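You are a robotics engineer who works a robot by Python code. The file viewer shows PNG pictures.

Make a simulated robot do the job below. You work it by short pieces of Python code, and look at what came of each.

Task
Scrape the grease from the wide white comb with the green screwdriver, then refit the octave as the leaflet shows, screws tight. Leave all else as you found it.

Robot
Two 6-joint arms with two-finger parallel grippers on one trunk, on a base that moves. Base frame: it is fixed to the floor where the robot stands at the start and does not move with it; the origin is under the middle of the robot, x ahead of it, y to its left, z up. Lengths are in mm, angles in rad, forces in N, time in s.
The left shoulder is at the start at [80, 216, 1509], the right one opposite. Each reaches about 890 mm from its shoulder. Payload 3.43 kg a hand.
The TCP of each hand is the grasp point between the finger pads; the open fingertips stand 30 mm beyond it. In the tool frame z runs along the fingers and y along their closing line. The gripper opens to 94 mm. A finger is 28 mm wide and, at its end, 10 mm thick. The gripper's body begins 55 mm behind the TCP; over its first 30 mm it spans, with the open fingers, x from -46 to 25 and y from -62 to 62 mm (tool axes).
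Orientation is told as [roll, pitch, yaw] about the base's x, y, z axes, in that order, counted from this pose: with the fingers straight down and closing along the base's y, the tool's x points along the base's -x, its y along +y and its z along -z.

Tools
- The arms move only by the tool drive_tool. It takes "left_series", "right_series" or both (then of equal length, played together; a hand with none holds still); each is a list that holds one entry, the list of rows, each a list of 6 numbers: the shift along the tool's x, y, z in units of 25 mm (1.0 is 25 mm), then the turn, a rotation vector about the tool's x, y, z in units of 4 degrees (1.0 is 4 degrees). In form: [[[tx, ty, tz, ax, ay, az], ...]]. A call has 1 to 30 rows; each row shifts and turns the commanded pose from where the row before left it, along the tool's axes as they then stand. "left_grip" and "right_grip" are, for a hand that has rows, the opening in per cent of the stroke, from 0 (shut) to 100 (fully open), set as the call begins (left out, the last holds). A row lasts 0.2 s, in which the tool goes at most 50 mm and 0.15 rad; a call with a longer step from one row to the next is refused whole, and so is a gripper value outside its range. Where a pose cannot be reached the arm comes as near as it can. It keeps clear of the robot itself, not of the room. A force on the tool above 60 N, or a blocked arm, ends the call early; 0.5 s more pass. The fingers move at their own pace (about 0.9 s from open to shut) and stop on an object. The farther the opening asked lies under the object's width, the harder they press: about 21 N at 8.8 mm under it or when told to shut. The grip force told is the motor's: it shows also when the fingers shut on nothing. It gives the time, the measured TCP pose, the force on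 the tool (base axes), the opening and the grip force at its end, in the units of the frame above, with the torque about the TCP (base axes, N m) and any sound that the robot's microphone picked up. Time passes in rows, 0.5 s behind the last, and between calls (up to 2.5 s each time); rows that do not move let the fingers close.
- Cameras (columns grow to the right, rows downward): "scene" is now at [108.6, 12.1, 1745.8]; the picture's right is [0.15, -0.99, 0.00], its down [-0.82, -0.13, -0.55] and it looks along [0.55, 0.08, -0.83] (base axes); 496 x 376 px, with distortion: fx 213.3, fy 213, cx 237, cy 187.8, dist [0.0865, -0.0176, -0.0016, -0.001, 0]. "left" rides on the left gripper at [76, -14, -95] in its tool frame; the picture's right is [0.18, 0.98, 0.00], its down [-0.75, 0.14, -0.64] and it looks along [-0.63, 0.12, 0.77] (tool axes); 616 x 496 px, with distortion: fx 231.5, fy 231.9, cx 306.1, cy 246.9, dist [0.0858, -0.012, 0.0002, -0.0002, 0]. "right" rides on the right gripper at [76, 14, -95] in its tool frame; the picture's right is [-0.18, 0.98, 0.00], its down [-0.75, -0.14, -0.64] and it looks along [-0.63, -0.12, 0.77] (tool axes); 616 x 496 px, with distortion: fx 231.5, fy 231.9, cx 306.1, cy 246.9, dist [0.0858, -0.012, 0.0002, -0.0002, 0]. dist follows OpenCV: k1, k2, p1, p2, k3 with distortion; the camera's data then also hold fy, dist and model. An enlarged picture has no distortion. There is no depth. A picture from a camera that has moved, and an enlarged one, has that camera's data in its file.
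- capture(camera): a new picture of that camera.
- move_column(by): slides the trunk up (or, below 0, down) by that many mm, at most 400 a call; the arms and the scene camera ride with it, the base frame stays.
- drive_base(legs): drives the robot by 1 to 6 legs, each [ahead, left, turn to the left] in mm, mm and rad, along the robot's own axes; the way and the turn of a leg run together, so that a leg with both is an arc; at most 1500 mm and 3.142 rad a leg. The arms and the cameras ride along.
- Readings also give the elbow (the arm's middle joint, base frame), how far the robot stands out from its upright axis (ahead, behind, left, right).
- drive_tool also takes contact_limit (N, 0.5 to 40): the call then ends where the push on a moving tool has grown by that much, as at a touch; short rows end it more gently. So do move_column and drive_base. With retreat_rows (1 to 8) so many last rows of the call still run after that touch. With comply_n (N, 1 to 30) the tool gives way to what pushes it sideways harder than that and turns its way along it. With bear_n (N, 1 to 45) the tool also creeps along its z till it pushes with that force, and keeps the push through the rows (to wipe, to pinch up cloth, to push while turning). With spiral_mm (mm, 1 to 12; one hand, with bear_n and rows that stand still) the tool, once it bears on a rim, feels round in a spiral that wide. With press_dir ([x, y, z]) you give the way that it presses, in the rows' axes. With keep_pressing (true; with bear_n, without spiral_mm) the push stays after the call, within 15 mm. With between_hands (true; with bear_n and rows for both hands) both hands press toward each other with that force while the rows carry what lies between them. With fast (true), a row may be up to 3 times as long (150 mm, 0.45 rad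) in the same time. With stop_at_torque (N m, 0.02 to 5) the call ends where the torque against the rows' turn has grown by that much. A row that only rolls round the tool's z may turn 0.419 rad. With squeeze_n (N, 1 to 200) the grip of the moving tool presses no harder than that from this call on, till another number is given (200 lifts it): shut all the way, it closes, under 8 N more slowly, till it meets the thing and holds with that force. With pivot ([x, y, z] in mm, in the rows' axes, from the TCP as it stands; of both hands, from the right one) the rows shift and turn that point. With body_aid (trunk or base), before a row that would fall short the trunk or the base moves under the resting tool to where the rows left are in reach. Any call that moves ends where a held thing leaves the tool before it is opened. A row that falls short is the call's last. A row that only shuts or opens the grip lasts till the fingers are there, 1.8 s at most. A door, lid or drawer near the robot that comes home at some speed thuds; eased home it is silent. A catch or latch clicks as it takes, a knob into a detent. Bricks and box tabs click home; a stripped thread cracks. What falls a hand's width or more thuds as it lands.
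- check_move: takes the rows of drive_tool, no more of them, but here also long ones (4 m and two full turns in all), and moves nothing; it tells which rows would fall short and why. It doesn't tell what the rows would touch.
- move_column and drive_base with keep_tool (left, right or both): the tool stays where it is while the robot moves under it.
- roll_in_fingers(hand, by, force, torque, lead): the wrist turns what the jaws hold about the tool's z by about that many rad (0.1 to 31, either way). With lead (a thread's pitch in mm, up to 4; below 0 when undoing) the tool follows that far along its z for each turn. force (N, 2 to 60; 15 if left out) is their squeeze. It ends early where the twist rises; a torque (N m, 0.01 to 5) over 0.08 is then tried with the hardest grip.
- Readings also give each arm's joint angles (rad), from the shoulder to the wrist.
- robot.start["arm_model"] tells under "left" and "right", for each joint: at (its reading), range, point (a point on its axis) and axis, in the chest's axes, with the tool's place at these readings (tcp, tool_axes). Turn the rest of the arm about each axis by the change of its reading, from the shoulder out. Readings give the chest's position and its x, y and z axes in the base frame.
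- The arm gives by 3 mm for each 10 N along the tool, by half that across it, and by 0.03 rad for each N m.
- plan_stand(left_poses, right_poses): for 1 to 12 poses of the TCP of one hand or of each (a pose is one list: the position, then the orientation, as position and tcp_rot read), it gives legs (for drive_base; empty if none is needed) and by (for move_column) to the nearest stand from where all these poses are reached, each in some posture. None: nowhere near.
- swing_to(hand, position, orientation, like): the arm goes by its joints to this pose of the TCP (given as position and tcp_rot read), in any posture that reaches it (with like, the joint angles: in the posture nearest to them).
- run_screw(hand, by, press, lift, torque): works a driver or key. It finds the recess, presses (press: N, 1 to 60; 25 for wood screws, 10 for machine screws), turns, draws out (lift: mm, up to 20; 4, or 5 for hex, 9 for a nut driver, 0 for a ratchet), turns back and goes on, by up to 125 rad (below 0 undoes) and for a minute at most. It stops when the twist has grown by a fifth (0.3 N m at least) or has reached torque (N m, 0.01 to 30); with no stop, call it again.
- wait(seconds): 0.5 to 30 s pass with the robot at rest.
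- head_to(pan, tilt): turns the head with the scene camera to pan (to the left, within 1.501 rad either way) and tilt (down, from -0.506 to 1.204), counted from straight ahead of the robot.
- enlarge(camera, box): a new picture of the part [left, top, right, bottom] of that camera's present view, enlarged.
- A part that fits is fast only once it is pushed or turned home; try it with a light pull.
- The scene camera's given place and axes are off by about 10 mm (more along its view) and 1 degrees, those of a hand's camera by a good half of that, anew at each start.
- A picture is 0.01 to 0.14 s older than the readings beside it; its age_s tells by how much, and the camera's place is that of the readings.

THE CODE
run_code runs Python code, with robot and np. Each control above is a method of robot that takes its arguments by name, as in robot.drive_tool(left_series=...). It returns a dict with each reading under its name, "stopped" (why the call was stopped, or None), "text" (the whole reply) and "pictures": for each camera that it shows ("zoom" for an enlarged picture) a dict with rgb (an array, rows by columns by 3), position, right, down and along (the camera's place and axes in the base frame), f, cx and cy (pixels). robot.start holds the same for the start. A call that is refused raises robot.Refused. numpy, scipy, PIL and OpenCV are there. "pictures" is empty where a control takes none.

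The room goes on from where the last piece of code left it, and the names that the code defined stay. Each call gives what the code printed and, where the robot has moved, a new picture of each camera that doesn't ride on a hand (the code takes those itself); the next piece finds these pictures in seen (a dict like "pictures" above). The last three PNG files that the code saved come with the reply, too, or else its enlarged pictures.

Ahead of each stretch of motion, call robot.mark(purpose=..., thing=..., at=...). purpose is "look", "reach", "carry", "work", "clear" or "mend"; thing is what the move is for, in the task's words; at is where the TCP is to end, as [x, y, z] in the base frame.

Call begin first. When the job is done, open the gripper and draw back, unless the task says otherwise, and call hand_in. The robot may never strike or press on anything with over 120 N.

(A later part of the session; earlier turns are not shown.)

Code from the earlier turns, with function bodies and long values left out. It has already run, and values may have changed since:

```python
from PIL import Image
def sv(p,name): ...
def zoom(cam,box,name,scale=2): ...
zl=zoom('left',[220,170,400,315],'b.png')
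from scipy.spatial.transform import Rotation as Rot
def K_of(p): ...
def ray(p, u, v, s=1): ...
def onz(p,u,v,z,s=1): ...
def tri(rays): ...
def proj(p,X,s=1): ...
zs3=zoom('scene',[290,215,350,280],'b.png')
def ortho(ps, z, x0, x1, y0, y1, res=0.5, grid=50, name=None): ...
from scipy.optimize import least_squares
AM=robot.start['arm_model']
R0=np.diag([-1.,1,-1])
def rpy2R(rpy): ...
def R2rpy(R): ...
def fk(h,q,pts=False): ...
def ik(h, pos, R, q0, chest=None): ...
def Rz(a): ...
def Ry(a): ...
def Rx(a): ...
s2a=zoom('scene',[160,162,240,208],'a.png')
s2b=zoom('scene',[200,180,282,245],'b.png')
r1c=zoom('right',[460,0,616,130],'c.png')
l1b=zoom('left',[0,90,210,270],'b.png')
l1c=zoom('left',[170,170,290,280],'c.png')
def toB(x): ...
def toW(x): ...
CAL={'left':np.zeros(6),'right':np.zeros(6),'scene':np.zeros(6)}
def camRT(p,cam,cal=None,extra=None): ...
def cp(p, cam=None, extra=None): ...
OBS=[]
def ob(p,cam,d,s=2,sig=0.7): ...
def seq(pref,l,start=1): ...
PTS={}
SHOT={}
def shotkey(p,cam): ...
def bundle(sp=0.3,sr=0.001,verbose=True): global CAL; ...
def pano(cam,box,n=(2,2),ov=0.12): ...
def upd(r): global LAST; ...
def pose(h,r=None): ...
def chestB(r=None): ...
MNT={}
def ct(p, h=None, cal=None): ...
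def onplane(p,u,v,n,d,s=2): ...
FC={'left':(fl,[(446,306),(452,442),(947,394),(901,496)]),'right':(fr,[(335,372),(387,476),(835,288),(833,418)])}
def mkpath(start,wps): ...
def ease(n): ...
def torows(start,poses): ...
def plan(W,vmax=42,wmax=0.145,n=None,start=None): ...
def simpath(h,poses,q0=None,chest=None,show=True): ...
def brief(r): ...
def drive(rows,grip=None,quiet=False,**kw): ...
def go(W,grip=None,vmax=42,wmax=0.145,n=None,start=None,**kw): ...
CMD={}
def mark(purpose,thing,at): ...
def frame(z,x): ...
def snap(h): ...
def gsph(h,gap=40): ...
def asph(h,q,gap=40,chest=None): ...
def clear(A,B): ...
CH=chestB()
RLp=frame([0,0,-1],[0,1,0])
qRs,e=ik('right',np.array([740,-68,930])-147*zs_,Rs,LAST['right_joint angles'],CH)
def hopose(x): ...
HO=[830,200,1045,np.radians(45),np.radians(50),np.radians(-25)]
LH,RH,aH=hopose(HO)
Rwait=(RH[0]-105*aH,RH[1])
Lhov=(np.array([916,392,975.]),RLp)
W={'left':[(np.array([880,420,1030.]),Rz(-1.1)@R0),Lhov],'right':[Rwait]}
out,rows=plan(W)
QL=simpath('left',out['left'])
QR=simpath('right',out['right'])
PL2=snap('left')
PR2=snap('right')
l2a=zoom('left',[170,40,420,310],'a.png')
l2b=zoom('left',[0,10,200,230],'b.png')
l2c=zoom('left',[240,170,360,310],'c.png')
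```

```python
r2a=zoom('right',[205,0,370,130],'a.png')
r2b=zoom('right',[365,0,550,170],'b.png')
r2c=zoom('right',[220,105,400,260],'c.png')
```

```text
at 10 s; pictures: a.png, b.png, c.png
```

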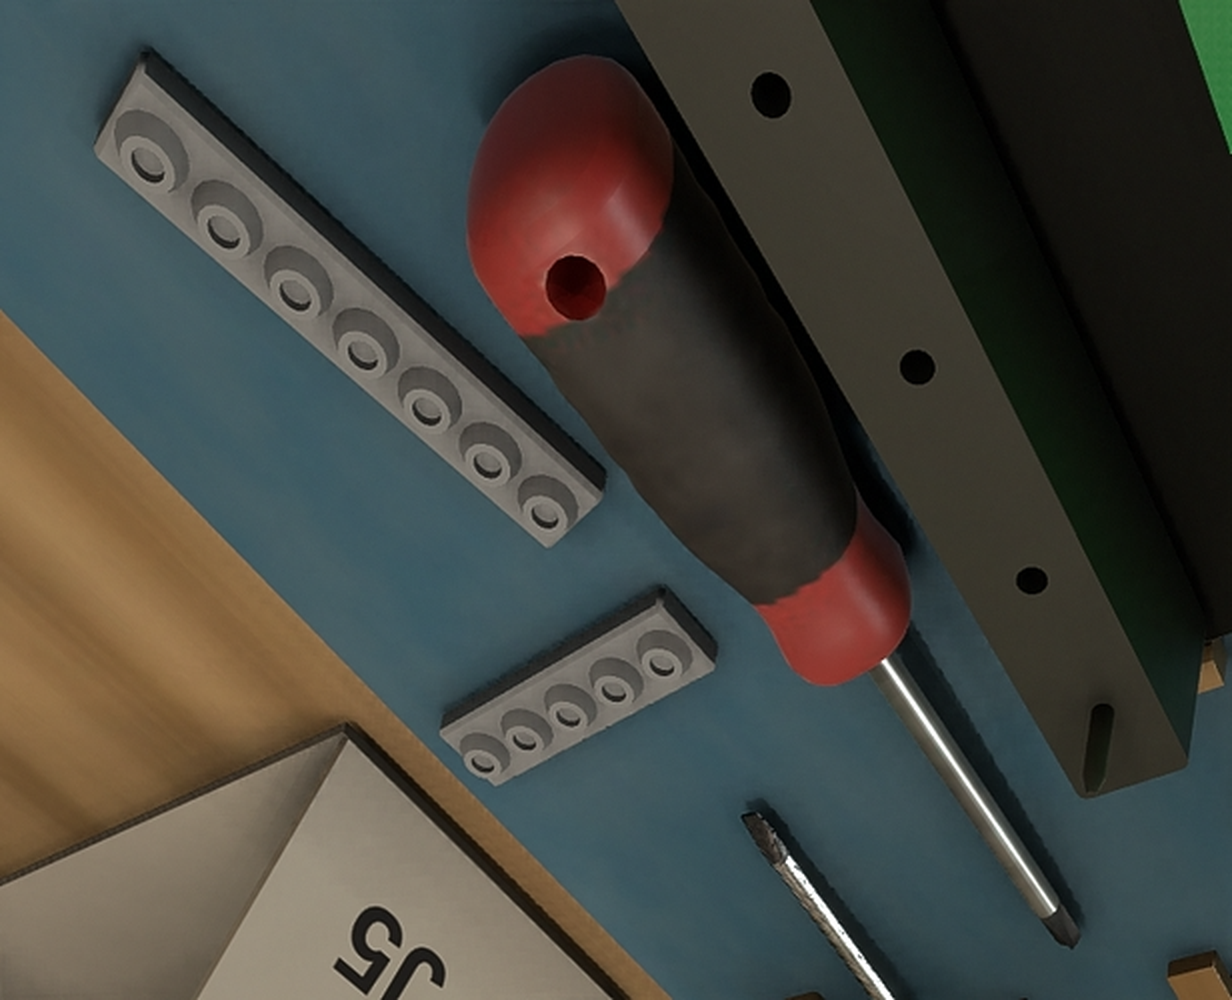

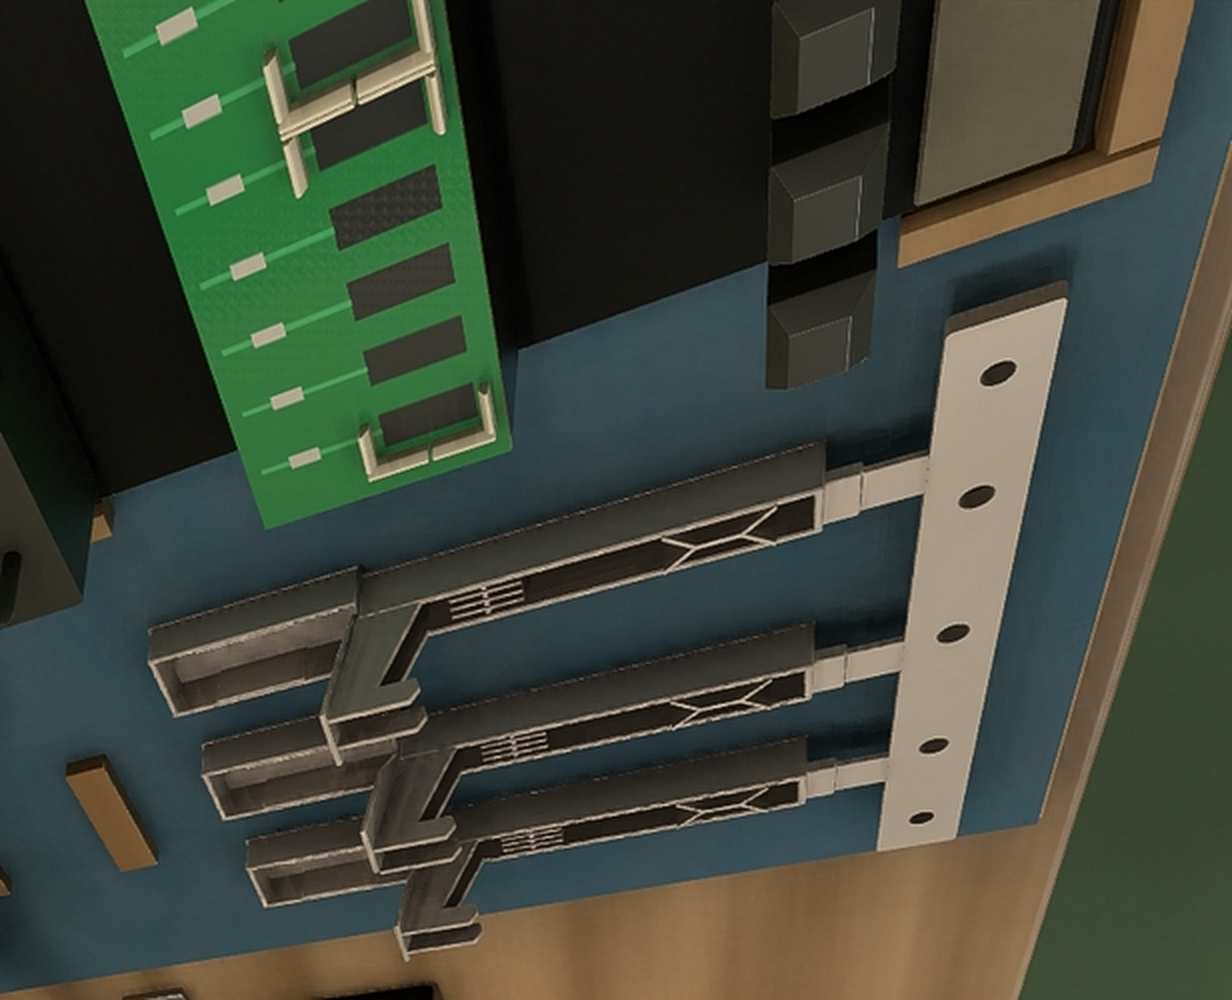

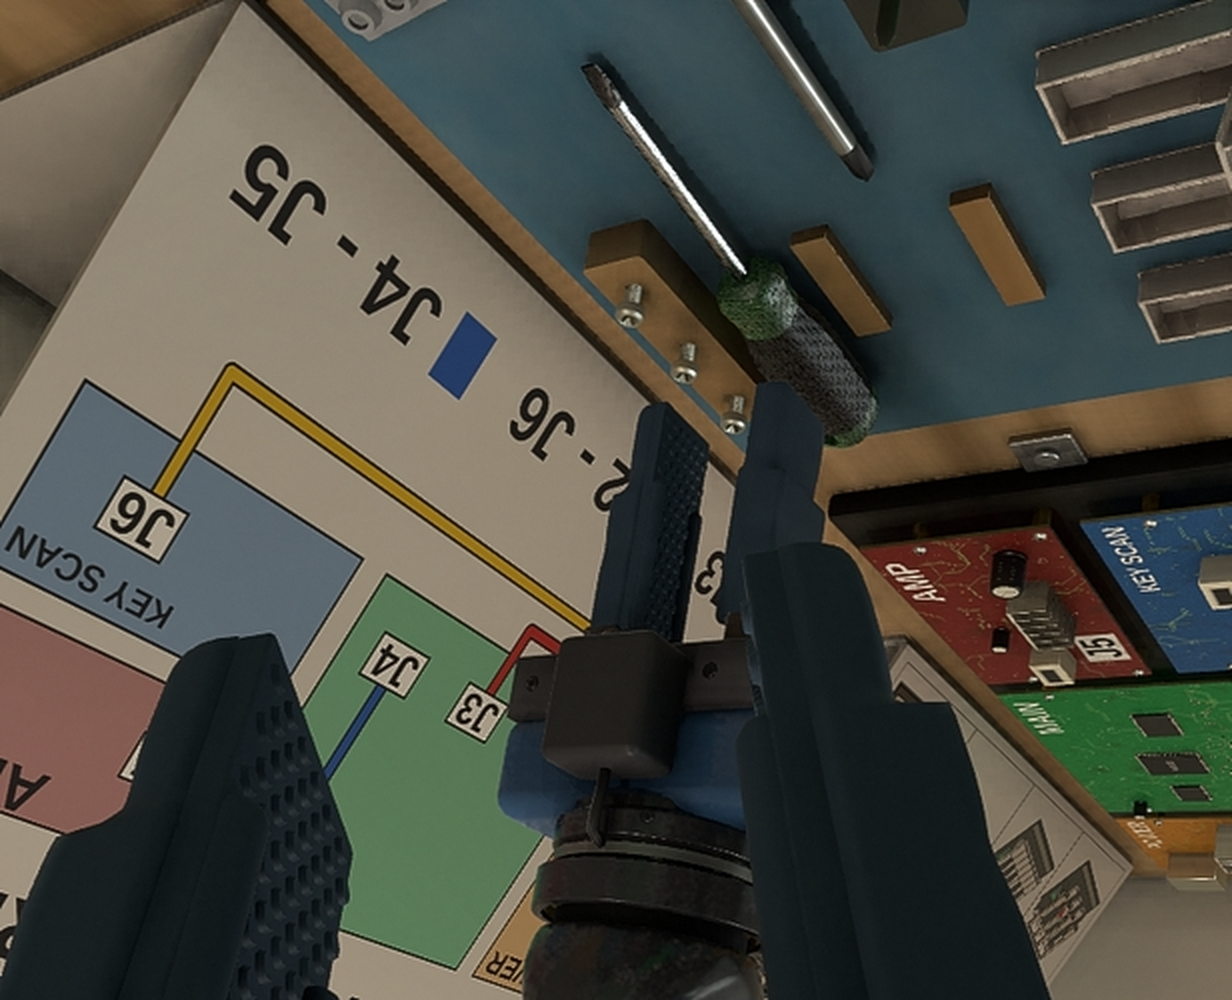

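```python
for h,sg in[('left',1),('right',-1)]:
    al=np.array([-0.6305,sg*0.1172,0.7673]);al/=np.linalg.norm(al); ri=np.array([sg*al[1]*sg,-al[0],0]); ri=np.array([al[1],-al[0],0]);ri/=np.linalg.norm(ri)
    MNT[h]=(np.stack([ri,np.cross(al,ri),al],1),np.array([76.4,-sg*14.2,-94.8]))
print(MNT)
ob(l2a,'left',{'S1':(890,302),'S2':(826,510),'ra':(202,209),'rb':(279,222),'rc':(234,496),'rd':(295,505),'bTL':(1158,713),'bTR':(1115,775),'bBL':(1064,646),'bBR':(1029,707)})
ob(s2a,'scene',{'bTL':(447,35),'bTR':(493,35),'bBR':(497,94),'bBL':(452,94),'rb':(277,474),'rd':(419,474),'ra':(273,502),'rc':(417,502),'P1':(715,493)})
ob(r2c,'right',{'bBR':(466,312),'bBL':(497,339),'bTL':(461,399),'bTR':(428,373),'rd':(950,205),'rc':(992,197),'rb':(1007,305),'ra':(1046,297),'S3':(628,320),'S2':(683,377),'S1':(733,428)})
ob(l1c,'left',{'rc':(229,77),'rd':(240,165),'ra':(648,144),'rb':(646,229)})
ob(l2b,'left',seq('nh',[(520,92),(570,320),(628,544),(664,697),(703,851),(727,962)]),sig=2)
ob(l2c,'left',{**seq('A',[(405,928),(490,932),(575,937),(661,942),(741,946)]),'gtip':(507,716),'rtip':(137,268)},sig=1.0)
ob(r2a,'right',{**seq('B',[(545,513),(487,462),(426,409),(363,353),(295,293),(224,231),(148,164)]),**seq('A',[(662,663),(614,690),(569,715),(525,739),(482,762)]),'H3':(771,95),'H2':(917,367),'H1':(1032,580),'gtip':(748,816),'rtip':(1074,947),'P1':(1090,793)})
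ob(l1b,'left',{'P1':(55,330)})
ob(s2b,'scene',{'H1':(314,188),'H2':(423,187),'H3':(533,187),'P2':(616,165),**seq('D',[(209,343),(250,343),(290,343),(330,343),(371,343),(409,342),(446,342),(485,342),(523,342),(561,342),(598,342),(637,342)])})
ob(zs3,'scene',{'H2':(68,18),'H3':(158,56),'P2':(233,59)})
ob(r2b,'right',{**seq('N',[(921,817),(933,745),(953,633),(976,496),(997,373)]),'pFL':(512,452),'pBL':(267,528),**seq('nh',[(265,907),(247,868),(223,821),(202,775),(174,716),(149,660)]),**seq('D',[(304,457),(287,398),(268,335),(247,266),(225,190),(201,111),(177,25)])})
ob(zl,'left',seq('D',[(973,866),(906,868),(840,869),(774,871),(708,873),(646,874),(584,875),(522,876),(460,878),(399,880),(338,881),(277,883)]))
FO=[]  # finger corner observations: cam,pic,u,v,sx,sy,gap
for h,(p,cs) in FC.items():
    for c,(sx,sy) in zip(cs,[(1,-1),(-1,-1),(1,1),(-1,1)]): FO.append((h,p,c,sx,sy,93.9))
FO+=[('left',l2c,(453,154),1,-1,29.7),('left',l2c,(835,221),1,1,29.7),('right',r2c,(272,633),1,-1,43.4),('right',r2c,(352,852),-1,-1,43.4),('right',r2c,(744,558),1,1,43.4)]
FG=np.array([13.5,0,30.])
def nxy(p,u,v,s=1):
    q=dict(p); q.update(position=np.zeros(3),right=np.array([1.,0,0]),down=np.array([0,1.,0]),along=np.array([0,0,1.]))
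    w=ray(q,u,v,s)[1]; return w[:2]/w[2]
from scipy.sparse import lil_matrix
def bundle(sp=0.4,sr=0.0012,verbose=True):
    global FG
    from collections import defaultdict
    by=defaultdict(list)
    for o in OBS: by[o[0]].append(o)
    names=[k for k,v in by.items() if len({shotkey(o[1],o[2]) for o in v})>=2]
    obs=[o for o in OBS if o[0] in names]
    shots=sorted({shotkey(o[1],o[2]) for o in obs})
    X0=np.array([tri([ray(cp(o[1],o[2]),o[3],o[4]) for o in by[k]])[0] for k in names])
    cams=['left','right','scene']
    ci=np.array([cams.index(o[2]) for o in obs]); si=np.array([shots.index(shotkey(o[1],o[2])) for o in obs]); pi=np.array([names.index(o[0]) for o in obs])
    RT=[camRT(o[1],o[2],cal=np.zeros(6)) for o in obs]; Rn=np.array([a for a,b in RT]); tn=np.array([b for a,b in RT])
    xy=np.array([nxy(o[1],o[3],o[4]) for o in obs]); wt=np.array([o[1]['f']/o[5] for o in obs])
    fi=np.array([cams.index(o[0]) for o in FO]); fxy=np.array([nxy(o[1],*o[2],2) for o in FO]); fs=np.array([o[3:6] for o in FO],float)
    fR=np.array([MNT[o[0]][0] for o in FO]); ft=np.array([MNT[o[0]][1] for o in FO])
    pr=np.array([[4,4,4,.01,.01,.01]]*2+[[8,8,12,.017,.017,.017]]); ns=len(shots)
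    def unpack(x): return x[:18].reshape(3,6),x[18:21],x[21:21+6*ns].reshape(-1,6),x[21+6*ns:].reshape(-1,3)
    def f(x):
        c,g,s,X=unpack(x); e=c[ci]+s[si]
        Y=np.einsum('nji,nj->ni',Rn,X[pi]-tn)-e[:,:3]
        Y=Rot.from_rotvec(e[:,3:]).inv().apply(Y)
        res=(Y[:,:2]/Y[:,2:]-xy)*wt[:,None]
        Xf=np.c_[fs[:,0]*g[0],fs[:,1]*(fs[:,2]/2+g[1]),np.full(len(fs),g[2])]
        Y=Rot.from_rotvec(c[fi,3:]).inv().apply(np.einsum('nji,nj->ni',fR,Xf-ft)-c[fi,:3])
        rf=(Y[:,:2]/Y[:,2:]-fxy)*500
        return np.r_[res.ravel(),rf.ravel(),(c/pr).ravel(),(g-[13.5,0,30])/[1,1,1],(s/np.array([sp]*3+[sr]*3)).ravel()]
    x0=np.r_[np.array([CAL[c] for c in cams]).ravel(),FG,np.zeros(6*ns),X0.ravel()]
    xs=np.r_[np.tile([1,1,1,.003,.003,.003],3),1,1,1,np.tile([1,1,1,.003,.003,.003],ns),np.ones(X0.size)]
    s=least_squares(f,x0,x_scale=xs,loss='soft_l1',f_scale=2.0)
    c,FG,sh,X=unpack(s.x)
    for i,k in enumerate(cams): CAL[k]=c[i].copy()
    for i,k in enumerate(names): PTS[k]=X[i].copy()
    for i,k in enumerate(shots): SHOT[k]=sh[i].copy()
    res=s.fun[:2*len(obs)].reshape(-1,2)
    cov=np.linalg.inv(s.jac.T@s.jac); sd=np.sqrt(np.diag(cov))
    if verbose:
        print('rms',np.sqrt((res**2).mean()),'fingers',FG,'res',s.fun[2*len(obs):2*len(obs)+2*len(FO)])
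        for i,k in enumerate(cams): print(k,c[i][:3],c[i][3:]*1000,'sd',sd[6*i:6*i+3],sd[6*i+3:6*i+6]*1000)
        for o,e in zip(obs,res):
            if np.linalg.norm(e)>3: print('  outlier',o[0],o[2],e)
        for k,v in zip(shots,sh): print('  shot',k[0],np.array(k[1:4]),v[:3],v[3:]*1000)
    return dict(zip(names,sd[21+6*ns:].reshape(-1,3)))
sd=bundle()
for k in PTS: print(k,PTS[k],sd[k])
```

```text
{'left': (array([[ 0.18, -0.75, -0.63],
       [ 0.98,  0.14,  0.12],
       [ 0.  , -0.64,  0.77]]), array([ 76.4, -14.2, -94.8])), 'right': (array([[-0.18, -0.75, -0.63],
       [ 0.98, -0.14, -0.12],
       [ 0.  , -0.64,  0.77]]), array([ 76.4,  14.2, -94.8]))}
rms 0.4828319663108682 fingers [13.79  1.   29.57] res [-0.36  0.19 -0.13 -6.55  1.31 -0.6  -0.73  3.61  0.95 -0.81  0.91  1.08
 -1.23  0.92  0.02 -3.41 -0.61  0.56  0.56  0.44  0.2   0.08 -0.01  1.06
 -0.43 -0.56]
left [3.85 0.01 1.86] [10.79 -1.18 -3.66] sd [0.27 0.59 0.69] [1.79 1.56 1.26]
right [ 4.97 -1.79 -8.95] [-9.52  5.87 -2.44] sd [0.28 0.6  0.65] [1.99 1.53 1.12]
scene [-0.27  4.97 13.03] [ 3.88 -7.52 -2.56] sd [2.13 2.12 1.36] [2.26 2.22 1.53]
  shot left [ 420.  302. 1148.] [ 0.05 -0.55  0.61] [ 2.04 -0.2  -0.62]
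  shot left [ 584.  632. 1146.] [ 0.02  0.26 -0.11] [-0.81  0.68 -0.46]
  shot left [ 776.  657. 1068.] [ 0.02 -0.01 -0.07] [-0.43 -0.37  0.36]
  shot right [ 556.  -89. 1223.] [ 0.14  0.05 -0.12] [0.07 0.76 0.34]
  shot right [ 664.  186. 1185.] [-0.32  0.34 -0.45] [-0.71 -0.31  0.42]
  shot right [ 804.  281. 1224.] [ 0.07 -0.24  0.02] [ 0.44 -0.74 -0.32]
  shot scene [  99.   64. 1766.] [ 0.05 -0.    0.03] [-0.01 -0.09 -0.2 ]
  shot scene [ 342.  268. 1741.] [-0.05  0.01 -0.02] [0.03 0.06 0.19]
W1 [671.71  84.81 900.35] [0.52 0.44 0.97]
W2 [701.65  85.2  900.29] [0.55 0.43 0.98]
W3 [741.62  85.68 900.38] [0.6  0.44 1.  ]
W4 [781.69  86.04 900.33] [0.65 0.44 1.03]
W5 [811.74  86.52 900.13] [0.78 0.51 1.21]
Traceback (most recent call last):
  File "code26", line 70, in <module>
    for k in PTS: print(k,PTS[k],sd[k])
                                 ~~^^^
KeyError: 'K1'
at 10 s; pictures: none, as the robot has not moved
```

```python
FO[:]=[o for o in FO if not((o[0]=='left' and o[3:5]==(-1,-1)) or (o[0]=='right' and o[3:5]==(-1,1)))]
for k in['K1','K2']: PTS.pop(k,None)
sd=bundle()
for k in PTS: print(k,PTS[k],sd[k])
def cs(p):
    # corrected picture incl. its own shot error, if known
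    return cp(p,extra=SHOT.get(shotkey(p,p['cam'])))
def tcp_cam(p):
    # TCP pose implied by the camera's given place
    Rc,tc=camRT(p,p['cam'],cal=np.zeros(6)); R=Rc@MNT[p['cam']][0].T; return tc-R@MNT[p['cam']][1],R
print(tcp_cam(PL2),pose('left'))
ortho([cp(l2a)],902,880,970,280,490,res=0.18,grid=10,name='a.png')
```

```text
rms 0.48513714004818004 fingers [13.43  1.08 29.78] res [-0.19 -0.08  0.85 -0.85 -0.25  1.38  1.29 -0.47  0.38 -0.37 -1.01  1.03
 -0.87  0.26  0.48  0.21  0.38  0.39 -0.47 -0.49 -0.01 -0.41]
left [3.82 0.38 1.79] [11.16 -1.03 -3.88] sd [0.27 0.58 0.7 ] [1.78 1.56 1.24]
right [ 4.93 -1.55 -8.84] [-8.88  6.   -1.67] sd [0.29 0.6  0.66] [2.02 1.55 1.12]
scene [ 0.05  4.52 13.24] [ 3.59 -7.81 -2.42] sd [2.14 2.12 1.36] [2.26 2.23 1.53]
  shot left [ 420.  302. 1148.] [ 0.04 -0.52  0.6 ] [ 2.04 -0.21 -0.35]
  shot left [ 584.  632. 1146.] [-0.06  0.2  -0.11] [-0.66  0.58 -0.18]
  shot left [ 776.  657. 1068.] [ 0.05 -0.11 -0.09] [-0.33 -0.44  0.46]
  shot right [ 556.  -89. 1223.] [ 0.16  0.01 -0.15] [0.21 0.91 0.25]
  shot right [ 664.  186. 1185.] [-0.43  0.39 -0.46] [-1.01 -0.44  0.08]
  shot right [ 804.  281. 1224.] [ 0.05 -0.26 -0.  ] [ 0.46 -0.73 -0.72]
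  shot scene [  99.   64. 1766.] [ 0.07 -0.01  0.04] [ 0.03 -0.04 -0.21]
  shot scene [ 342.  268. 1741.] [-0.07  0.02 -0.03] [-0.01  0.01  0.19]
W1 [671.79  84.87 900.69] [0.52 0.44 0.98]
W2 [701.73  85.26 900.61] [0.55 0.43 0.99]
W3 [741.7   85.73 900.68] [0.6  0.44 1.01]
W4 [781.76  86.09 900.59] [0.65 0.44 1.03]
W5 [811.81  86.58 900.35] [0.79 0.51 1.21]
K5 [955.93 -72.02 916.36] [0.94 0.88 1.51]
matBR [977.8  -93.5  893.29] [1.08 0.95 1.62]
K3 [956.01  -2.44 915.97] [0.95 0.71 1.66]
K4 [955.54 -41.7  917.06] [0.94 0.81 1.57]
pFR [721.95 111.25 921.72] [0.82 0.48 1.16]
pBR [767.58 111.75 923.27] [0.85 0.46 1.15]
pFL [721.63 291.34 922.05] [0.43 0.45 0.88]
pBL [767.56 291.63 921.79] [0.48 0.47 0.89]
N5 [646.78 327.19 903.29] [0.41 0.45 0.89]
B1 [905.8  214.35 900.44] [0.4  0.37 0.82]
A1 [906.   251.52 900.35] [0.38 0.37 0.82]
N1 [645.99 468.09 902.69] [0.47 0.7  0.97]
N2 [646.16 437.91 902.67] [0.46 0.64 0.96]
N3 [646.3  397.53 903.08] [0.44 0.57 0.93]
N4 [646.57 357.36 903.04] [0.42 0.5  0.91]
nh1 [809.56 456.41 902.54] [0.42 0.41 0.88]
nh2 [809.64 434.22 903.04] [0.42 0.38 0.89]
nh3 [809.82 409.22 902.8 ] [0.4  0.38 0.86]
nh4 [809.96 386.97 902.92] [0.39 0.37 0.84]
nh5 [810.17 361.77 902.68] [0.38 0.37 0.83]
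nh6 [810.3  339.69 902.63] [0.39 0.37 0.82]
A2 [919.46 252.75 900.22] [0.39 0.38 0.82]
A3 [932.8  254.18 900.17] [0.4  0.39 0.83]
A4 [946.49 255.46 899.93] [0.41 0.4  0.84]
A5 [959.88 256.74 899.88] [0.43 0.41 0.85]
B2 [908.98 201.86 900.32] [0.4  0.37 0.83]
B3 [912.16 189.28 900.36] [0.41 0.38 0.83]
S1 [947.91 442.96 915.11] [0.47 0.42 0.93]
S2 [948.26 408.96 915.24] [0.43 0.41 0.84]
S3 [948.73 374.65 915.62] [0.52 0.67 1.04]
matBL [976.21 499.72 891.1 ] [1.44 0.53 1.67]
gtip [915.99 296.95 895.98] [0.38 0.38 0.82]
rtip [864.76 362.43 897.17] [0.38 0.38 0.84]
B4 [915.25 176.81 900.26] [0.41 0.38 0.84]
B5 [918.18 164.09 900.46] [0.52 0.44 0.97]
B6 [921.03 151.44 900.86] [0.53 0.44 0.97]
B7 [923.93 138.79 901.05] [0.55 0.43 0.97]
ra [837.29 432.4  896.11] [0.39 0.37 0.85]
rb [849.27 432.35 895.87] [0.39 0.37 0.86]
rc [837.44 382.53 896.7 ] [0.38 0.36 0.83]
rd [849.15 382.42 896.46] [0.38 0.37 0.85]
bTL [1022.33  384.43  924.58] [0.59 0.5  0.97]
bTR [1022.8   367.48  923.91] [0.56 0.5  0.94]
bBL [1010.42  384.51  903.76] [0.56 0.5  0.98]
bBR [1010.61  367.79  903.44] [0.56 0.5  0.96]
P1 [815.56 271.76 944.4 ] [0.37 0.35 0.76]
H3 [815.81 161.81 928.39] [0.63 0.52 1.14]
H2 [816.   201.95 927.88] [0.58 0.55 1.05]
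H1 [815.79 241.9  927.77] [0.57 0.65 1.08]
P2 [817.28 132.37 943.19] [1.76 0.52 2.67]
D1 [756.94 277.52 921.52] [0.45 0.45 0.87]
D2 [756.81 262.96 921.84] [0.45 0.43 0.87]
D3 [756.86 248.75 921.86] [0.45 0.42 0.87]
D4 [756.94 234.46 921.99] [0.44 0.41 0.87]
D5 [756.83 220.03 922.27] [0.44 0.4  0.86]
D6 [757.03 206.55 922.11] [0.44 0.4  0.87]
D7 [756.84 193.13 922.23] [0.44 0.39 0.87]
D8 [757.35 179.47 921.75] [0.97 0.43 1.22]
D9 [757.2  165.93 922.1 ] [0.97 0.44 1.22]
D10 [757.11 152.54 922.4 ] [0.97 0.45 1.21]
D11 [757.07 139.22 922.42] [0.96 0.47 1.22]
D12 [757.13 125.68 922.56] [0.96 0.49 1.21]
(array([916.94, 393.05, 973.39]), array([[-0.,  1.,  0.],
       [ 1.,  0.,  0.],
       [ 0.,  0., -1.]])) (array([916.96, 393.65, 974.  ]), array([[-0.,  1., -0.],
       [ 1.,  0.,  0.],
       [ 0., -0., -1.]]))
at 10 s; pictures: a.png
```

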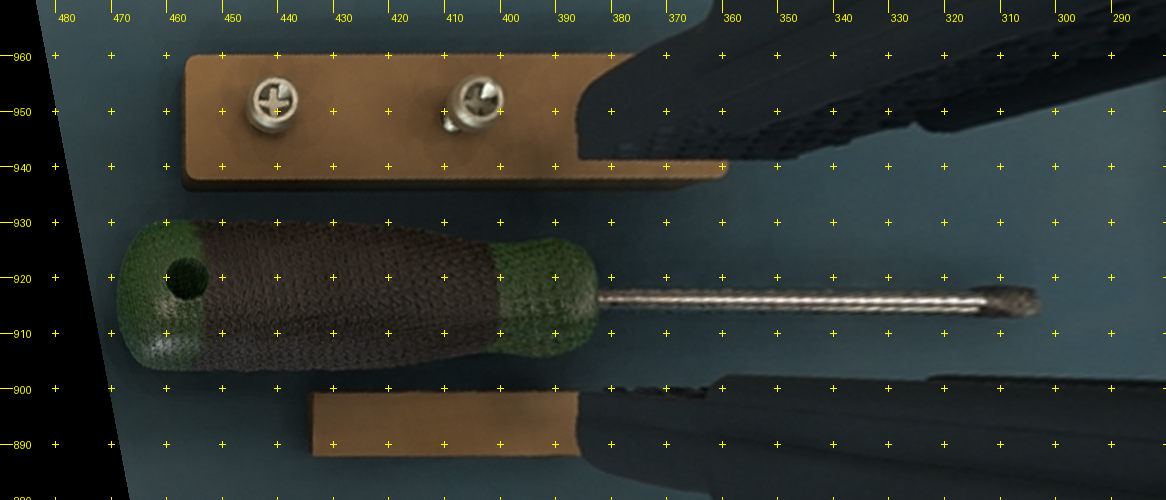

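```python
q=ct(l2c,'left')
for c in [(835,221),(880,225),(915,232),(950,265),(972,330),(990,425),(1062,452),(1110,625),(1192,850),(1230,950),(820,430)]: print(c,onplane(q,*c,[1,0,0],13.6))
for c in [(453,154),(345,143),(310,190),(272,316),(197,320),(105,560),(0,800),(455,372)]: print(c,onplane(q,*c,[1,0,0],13.6))
# block top corners and handle ends
print(tri([ray(cs(l2a),712,686,2),ray(cs(r1c),738,686,2),ray(cs(s2a),503,254,2)]))
print('collar',tri([ray(cs(r1c),978,472,2),ray(cs(r2c),743,272,2),ray(cs(s2a),428,306,2)]))
print('hole',tri([ray(cs(l2a),729,150,2),ray(cs(l1c),795,765,2),ray(cs(s2a),219,277,2)]))
```

```text
(835, 221) [13.6  15.73 29.5 ]
(880, 225) [13.6  19.61 30.17]
(915, 232) [13.6  22.58 30.01]
(950, 265) [13.6  24.95 25.34]
(972, 330) [13.6  25.36 15.58]
(990, 425) [13.6  24.8   2.84]
(1062, 452) [13.6  29.72  0.89]
(1110, 625) [ 13.6   29.32 -17.25]
(1192, 850) [ 13.6   30.07 -34.98]
(1230, 950) [ 13.6   30.42 -41.42]
(820, 430) [13.6  12.22 -1.11]
(453, 154) [ 13.6  -15.7   29.66]
(345, 143) [ 13.6  -24.1   28.37]
(310, 190) [ 13.6  -25.45  19.94]
(272, 316) [ 13.6  -25.04   2.11]
(197, 320) [ 13.6  -29.55   0.22]
(105, 560) [ 13.6  -29.18 -24.28]
(0, 800) [ 13.6  -29.48 -41.63]
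(455, 372) [ 13.6  -12.52  -1.07]
(array([938.01, 360.48, 904.42]), [1.0454308053496273, 1.3375124476533962, 1.685567824355283])
collar (array([916.71, 385.75, 900.15]), [1.0796580282813923, 0.9507990696833478, 0.5443307523179951])
hole (array([918.55, 457.68, 917.08]), [0.1662624803525526, 0.26489569187288065, 0.28512510384281])
at 10 s; pictures: none, as the robot has not moved
```

```python
def best(h):
    p=robot.capture(camera=h)['pictures'][h]; p['cam']=h
    T,R=tcp_cam(p); T2,R2=pose(h)
    return 0.7*T+0.3*T2, Rot.from_matrix([R,R2]).mean(weights=[0.7,0.3]).as_matrix()
def go(W,grip=None,vmax=42,wmax=0.145,n=None,start=None,**kw):
    start=start or {h:best(h) for h in W}
    out,rows=plan(W,vmax,wmax,n,start)
    r=drive(rows,grip,**kw)
    for h in W:
        P,R=best(h); CMD[h]=out[h][-1]
        print('  at',h,P,'err',P-out[h][-1][0],np.round(Rot.from_matrix(R@out[h][-1][1].T).as_rotvec(),3).tolist())
    return r
tg=np.array([914.3,391,927.3])
mark('reach','green screwdriver',tg)
r=go({'left':[(np.array([914.3,391,950.]),RLp),(tg,RLp)]},grip={'left':24},vmax=10,contact_limit=6)
l3=zoom('left',[220,120,400,320],'a.png')
```

```text
t=12.8 stopped=stopped in row 7 (left hand): the force on the tool changed by as much as was asked; the commanded pose now lies on the row's line, as far along as the tool got
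 L P=[915.2 389.2 935. ] z=[-0.001, -0.007, -1.0] x=[-0.002, 1.0, -0.007] gap=23.6 gf=0.3 F=[0.3 0.1 1.4] M=[ 0.03 -0.03  0.01]
 R P=[ 760.8  130.7 1161.8] z=[0.452, 0.453, -0.768] x=[-0.196, -0.79, -0.581] gap=43.4 gf=0.1 F=[-0.2 -0.3 -0.1] M=[ 0.02 -0.03 -0.01]
 left joints allow a turn about the tool's z of: [1.396, -4.538] / stopped in row 7 (left hand): the force on the tool changed by as much as was asked; the commanded pose now lies on the row's line, as far along as the tool got
  at left [915.66 388.78 934.67] err [ 1.36 -2.22  7.37] [-0.007, 0.001, 0.002]
at 13 s; pictures: scene, a.png
```

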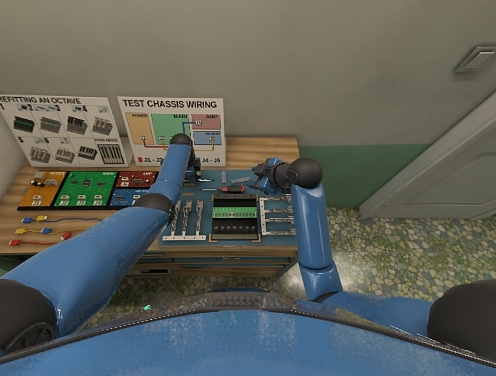

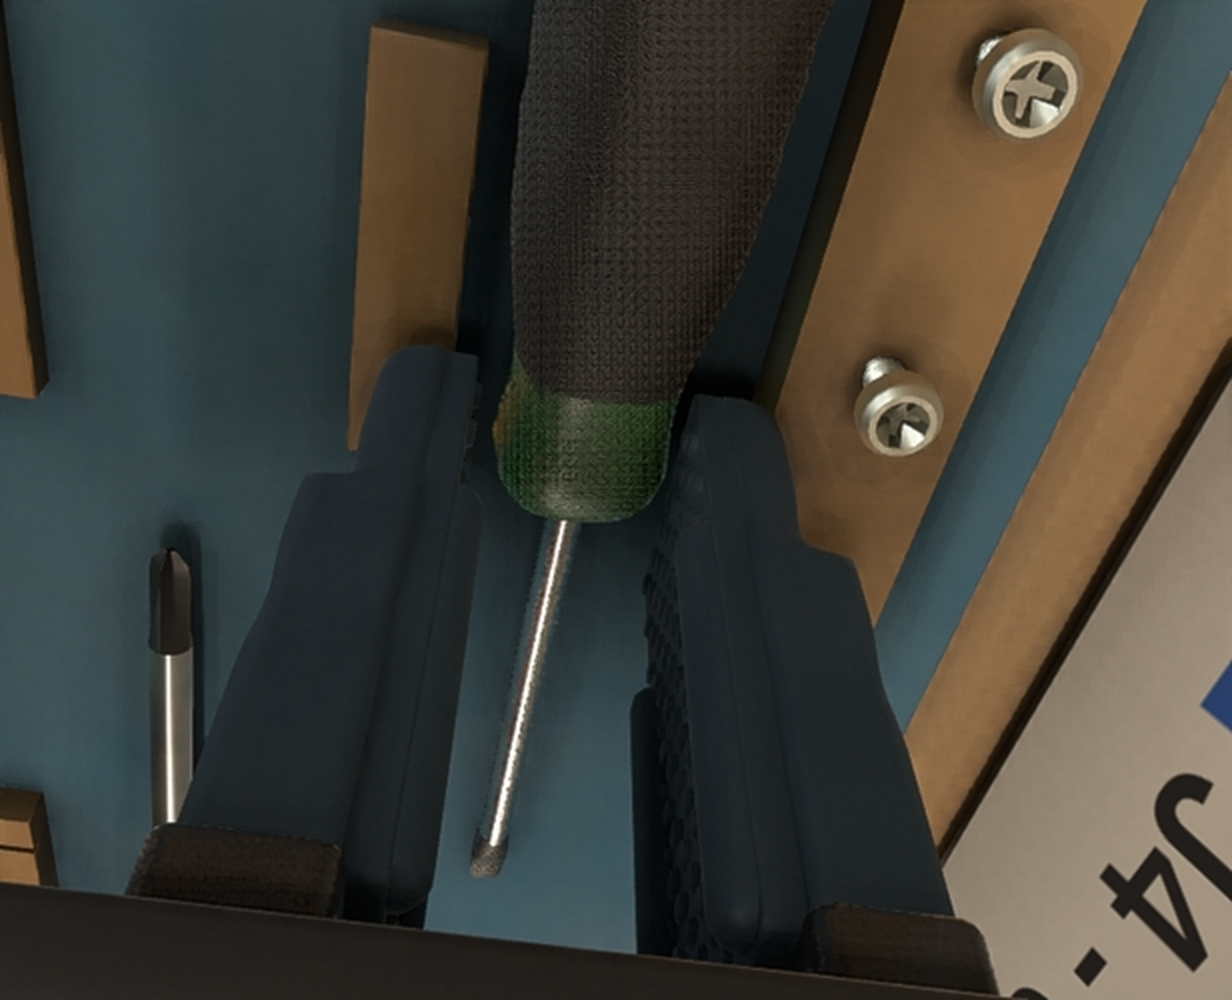

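```python
r=go({'left':[(np.array([913.8,390,935.]),RLp),(np.array([913.8,390.5,932.]),RLp),(np.array([913.8,391,927.3]),RLp)]},vmax=3,contact_limit=6)
l3=zoom('left',[220,120,400,320],'a.png')
```

```text
t=14.3 stopped=stopped in row 5 (left hand): the force on the tool changed by as much as was asked; the commanded pose now lies on the row's line, as far along as the tool got
 L P=[913.1 390.5 933.8] z=[0.001, 0.003, -1.0] x=[-0.001, 1.0, 0.003] gap=23.7 gf=0.4 F=[ 0.6 -0.   1.7] M=[-0.02 -0.01 -0.02]
 R P=[ 759.4  130.6 1162.3] z=[0.452, 0.453, -0.768] x=[-0.196, -0.79, -0.581] gap=43.4 gf=0.0 F=[-0.2  0.8  0. ] M=[-0.05 -0.04 -0.04]
 left joints allow a turn about the tool's z of: [1.396, -4.538] / stopped in row 5 (left hand): the force on the tool changed by as much as was asked; the commanded pose now lies on the row's line, as far along as the tool got
  at left [911.94 390.41 933.76] err [-1.86 -0.59  6.46] [0.001, 0.001, 0.001]
at 14 s; pictures: scene, a.png
```

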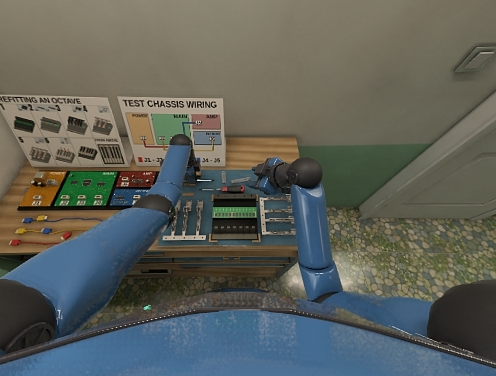

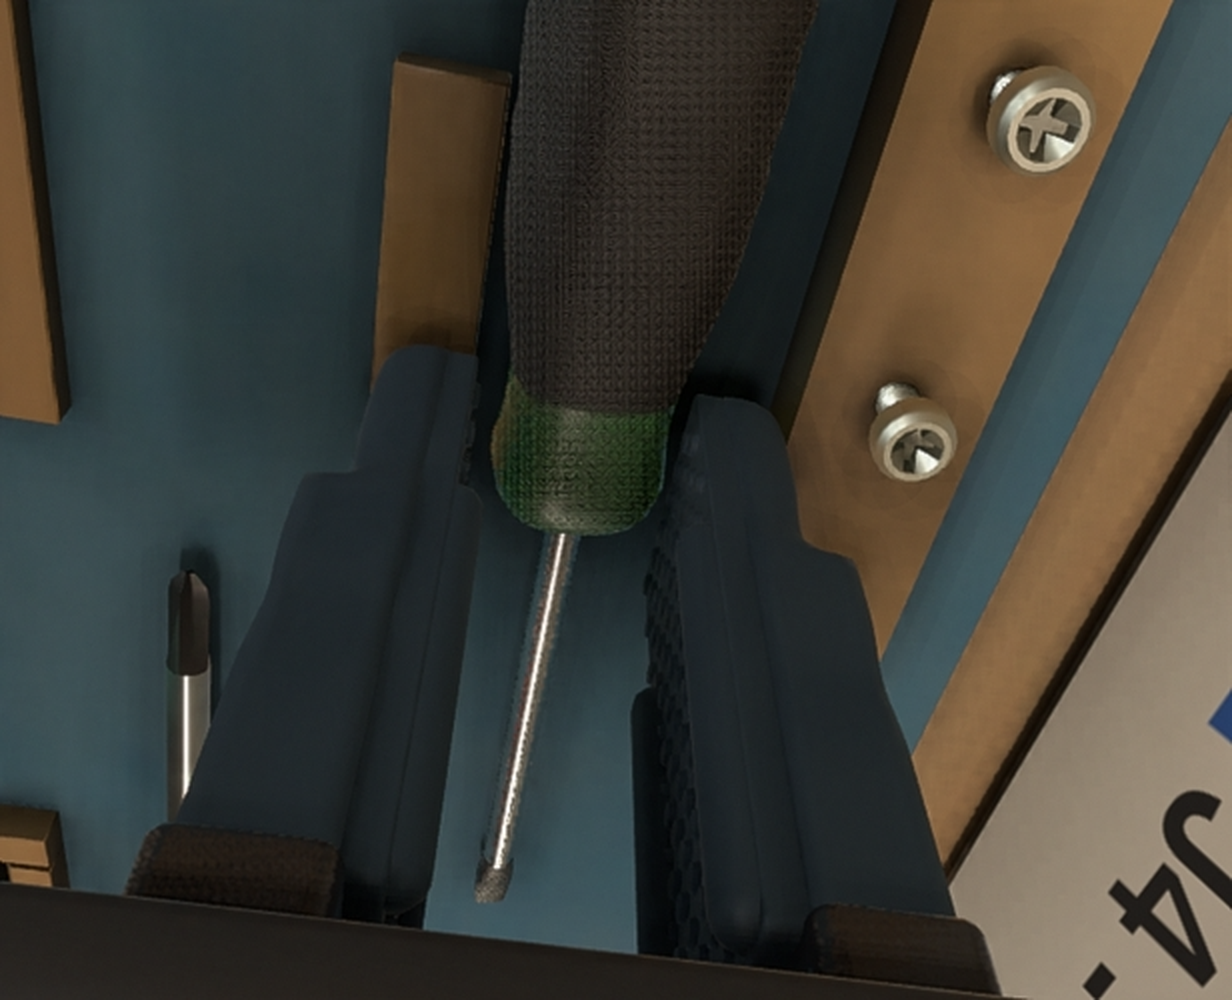

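```python
def resect(p,d,s=2,sp=1.0,sr=0.003,verbose=True):
    ks=list(d); X=np.array([PTS[k] for k in ks]); uv=np.array([d[k] for k in ks],float)
    def f(e): return np.r_[(proj(cp(p,extra=e),X,s)-uv).ravel()/(s*p['f']*0.0012),e[:3]/sp,e[3:]/sr]
    so=least_squares(f,np.zeros(6),x_scale=[1,1,1,.003,.003,.003],diff_step=None)
    SHOT[shotkey(p,p['cam'])]=so.x
    if verbose: print('resect',so.x[:3],so.x[3:]*1000,'res',so.fun[:-6])
    return so.x
def tcp_true(p):
    q=cs(p); Rc=np.stack([q['right'],q['down'],q['along']],1); m=ct(p); Rm=np.stack([m['right'],m['down'],m['along']],1)
    R=Rc@Rm.T; return q['position']-R@m['position'],R
l3['cam']='left'
resect(l3,{'S1':(1044,132),'S2':(918,451),'rtip':(188,571),'rd':(58,423)})
print(tcp_true(l3)[0],tcp_cam(l3)[0],pose('left')[0])
ortho([cs(l3)],903,890,960,340,450,res=0.1,grid=10,name='a.png')
```

```text
resect [ 0.99 -0.86 -0.84] [ 0.06  2.73 -1.89] res [ 0.94 -0.86 -1.53  0.31  0.23  0.71  0.45  0.04]
[912.53 391.77 933.83] [911.45 390.36 933.74] [913.08 390.54 933.8 ]
at 14 s; pictures: a.png
```

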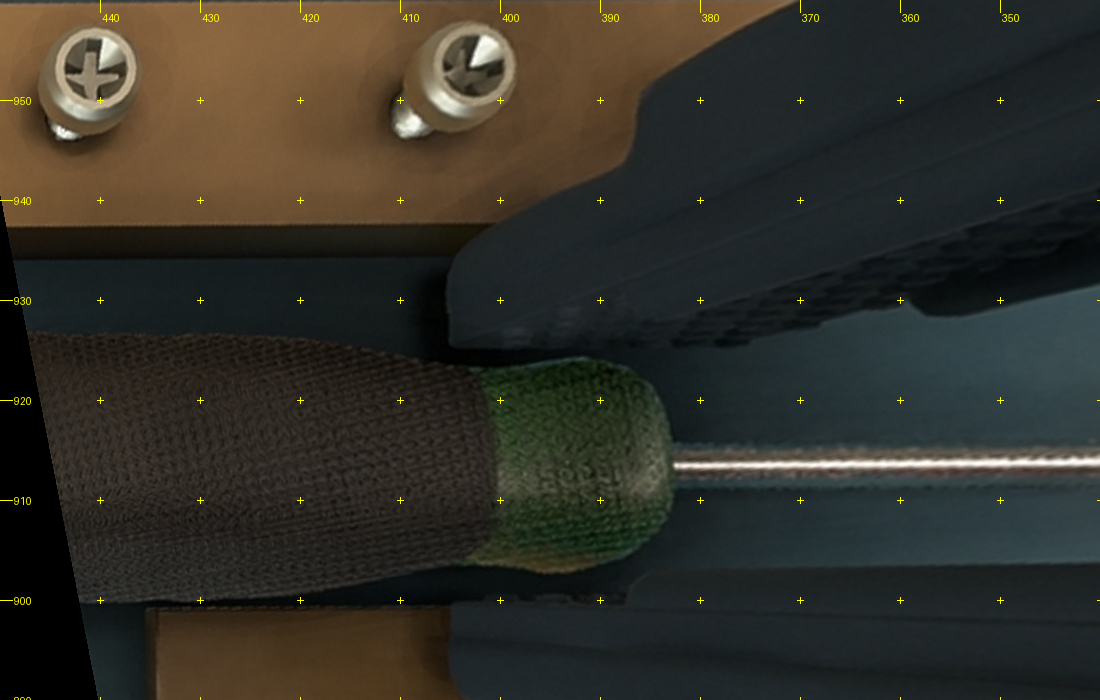

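```python
st=tcp_true(l3)
r=go({'left':[(np.array([912.7,391.5,933.5]),RLp),(np.array([912.7,391.5,927.5]),RLp)]},grip={'left':27.2},start={'left':st},vmax=1.6,contact_limit=6)
l3=zoom('left',[220,120,400,320],'a.png')
```

```text
t=16.4 stopped=None
 L P=[910.5 390.2 927.4] z=[0.0, 0.003, -1.0] x=[0.008, 1.0, 0.003] gap=26.8 gf=0.1 F=[ 0.1  0.6 -0.4] M=[ 0.02 -0.05  0.01]
 R P=[ 759.5  130.6 1162.2] z=[0.452, 0.453, -0.768] x=[-0.196, -0.79, -0.581] gap=43.4 gf=0.1 F=[-0.5 -0.1  0.3] M=[ 0.01 -0.    0.03]
 left joints allow a turn about the tool's z of: [1.396, -4.538]
  at left [910.79 391.23 927.77] err [-1.91 -0.27  0.27] [0.003, -0.001, -0.008]
at 16 s; pictures: scene, a.png
```

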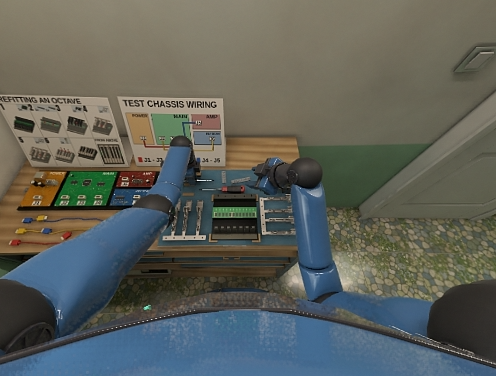

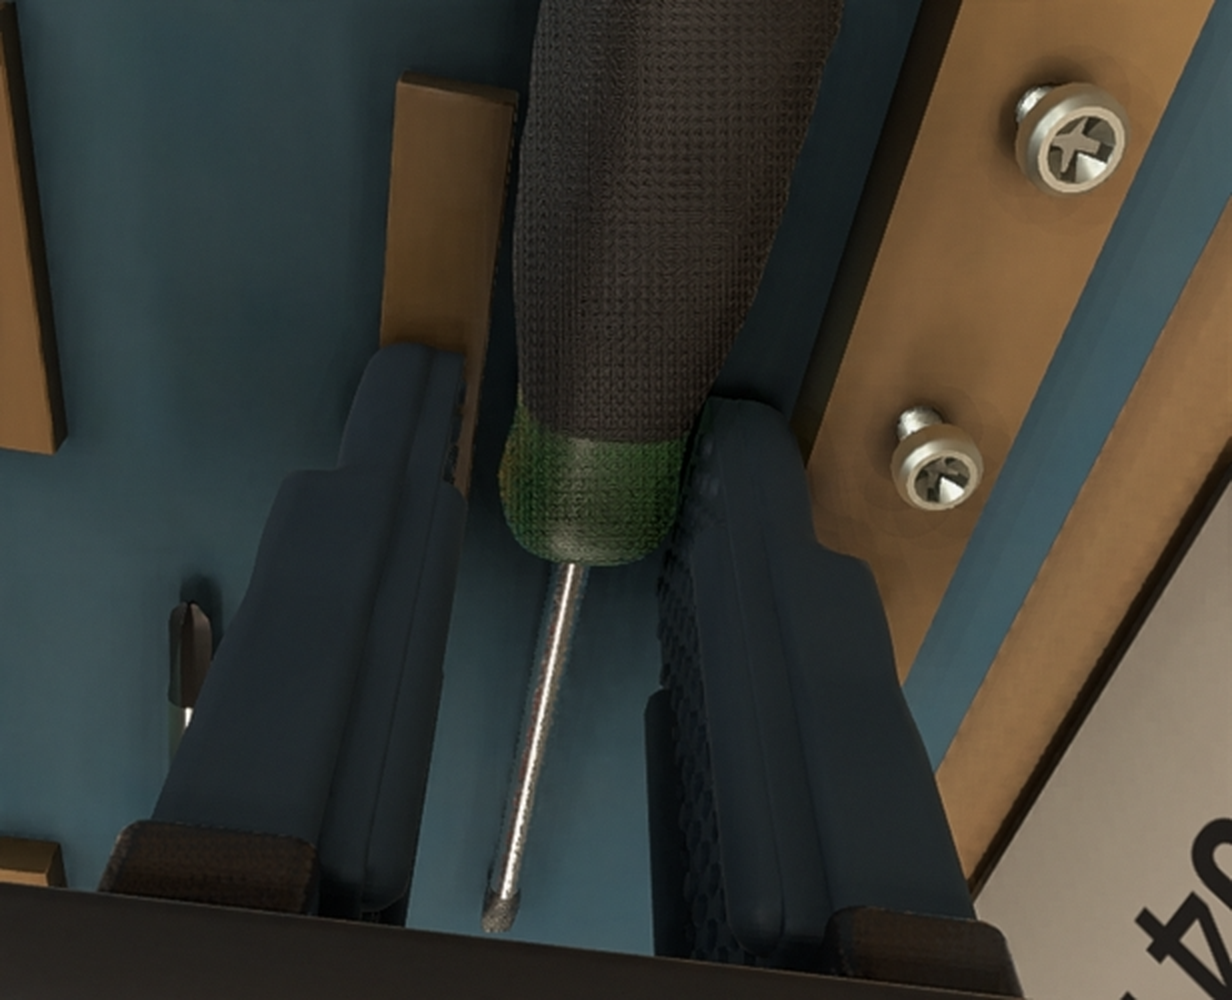

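```python
def rel(h,ds,grip=None,drot=None,**kw):
    # rows from bench-frame shifts
    R=pose(h)[1]; rows=[]
    for i,d in enumerate(ds):
        w=np.zeros(3) if drot is None else R.T@np.array(drot[i],float)
        rows.append([float(x) for x in np.r_[R.T@np.array(d,float)/25,w/np.radians(4)]])
    r=drive({h:rows},None if grip is None else {h:grip},**kw); print('  at',best(h)[0]); return r
r=rel('left',[[2.2,0,-0.3],[0,0,0],[0,0,0],[0,0,0]],grip=0)
l3=zoom('left',[220,20,420,320],'a.png')
GL_pick=best('left')
```

```text
t=17.4 stopped=None
 L P=[913.4 391.3 927.8] z=[0.0, 0.003, -1.0] x=[0.008, 1.0, 0.003] gap=21.1 gf=20.9 F=[-0.5 -0.1 -0.6] M=[-0.01  0.03  0.01]
 R P=[ 759.3  130.6 1162.3] z=[0.452, 0.453, -0.768] x=[-0.196, -0.79, -0.581] gap=43.4 gf=0.1 F=[-0.4 -0.5 -0.3] M=[ 0.02 -0.    0.01]
 left joints allow a turn about the tool's z of: [1.396, -4.538]
  at [913.87 390.25 928.54]
at 17 s; pictures: scene, a.png
```

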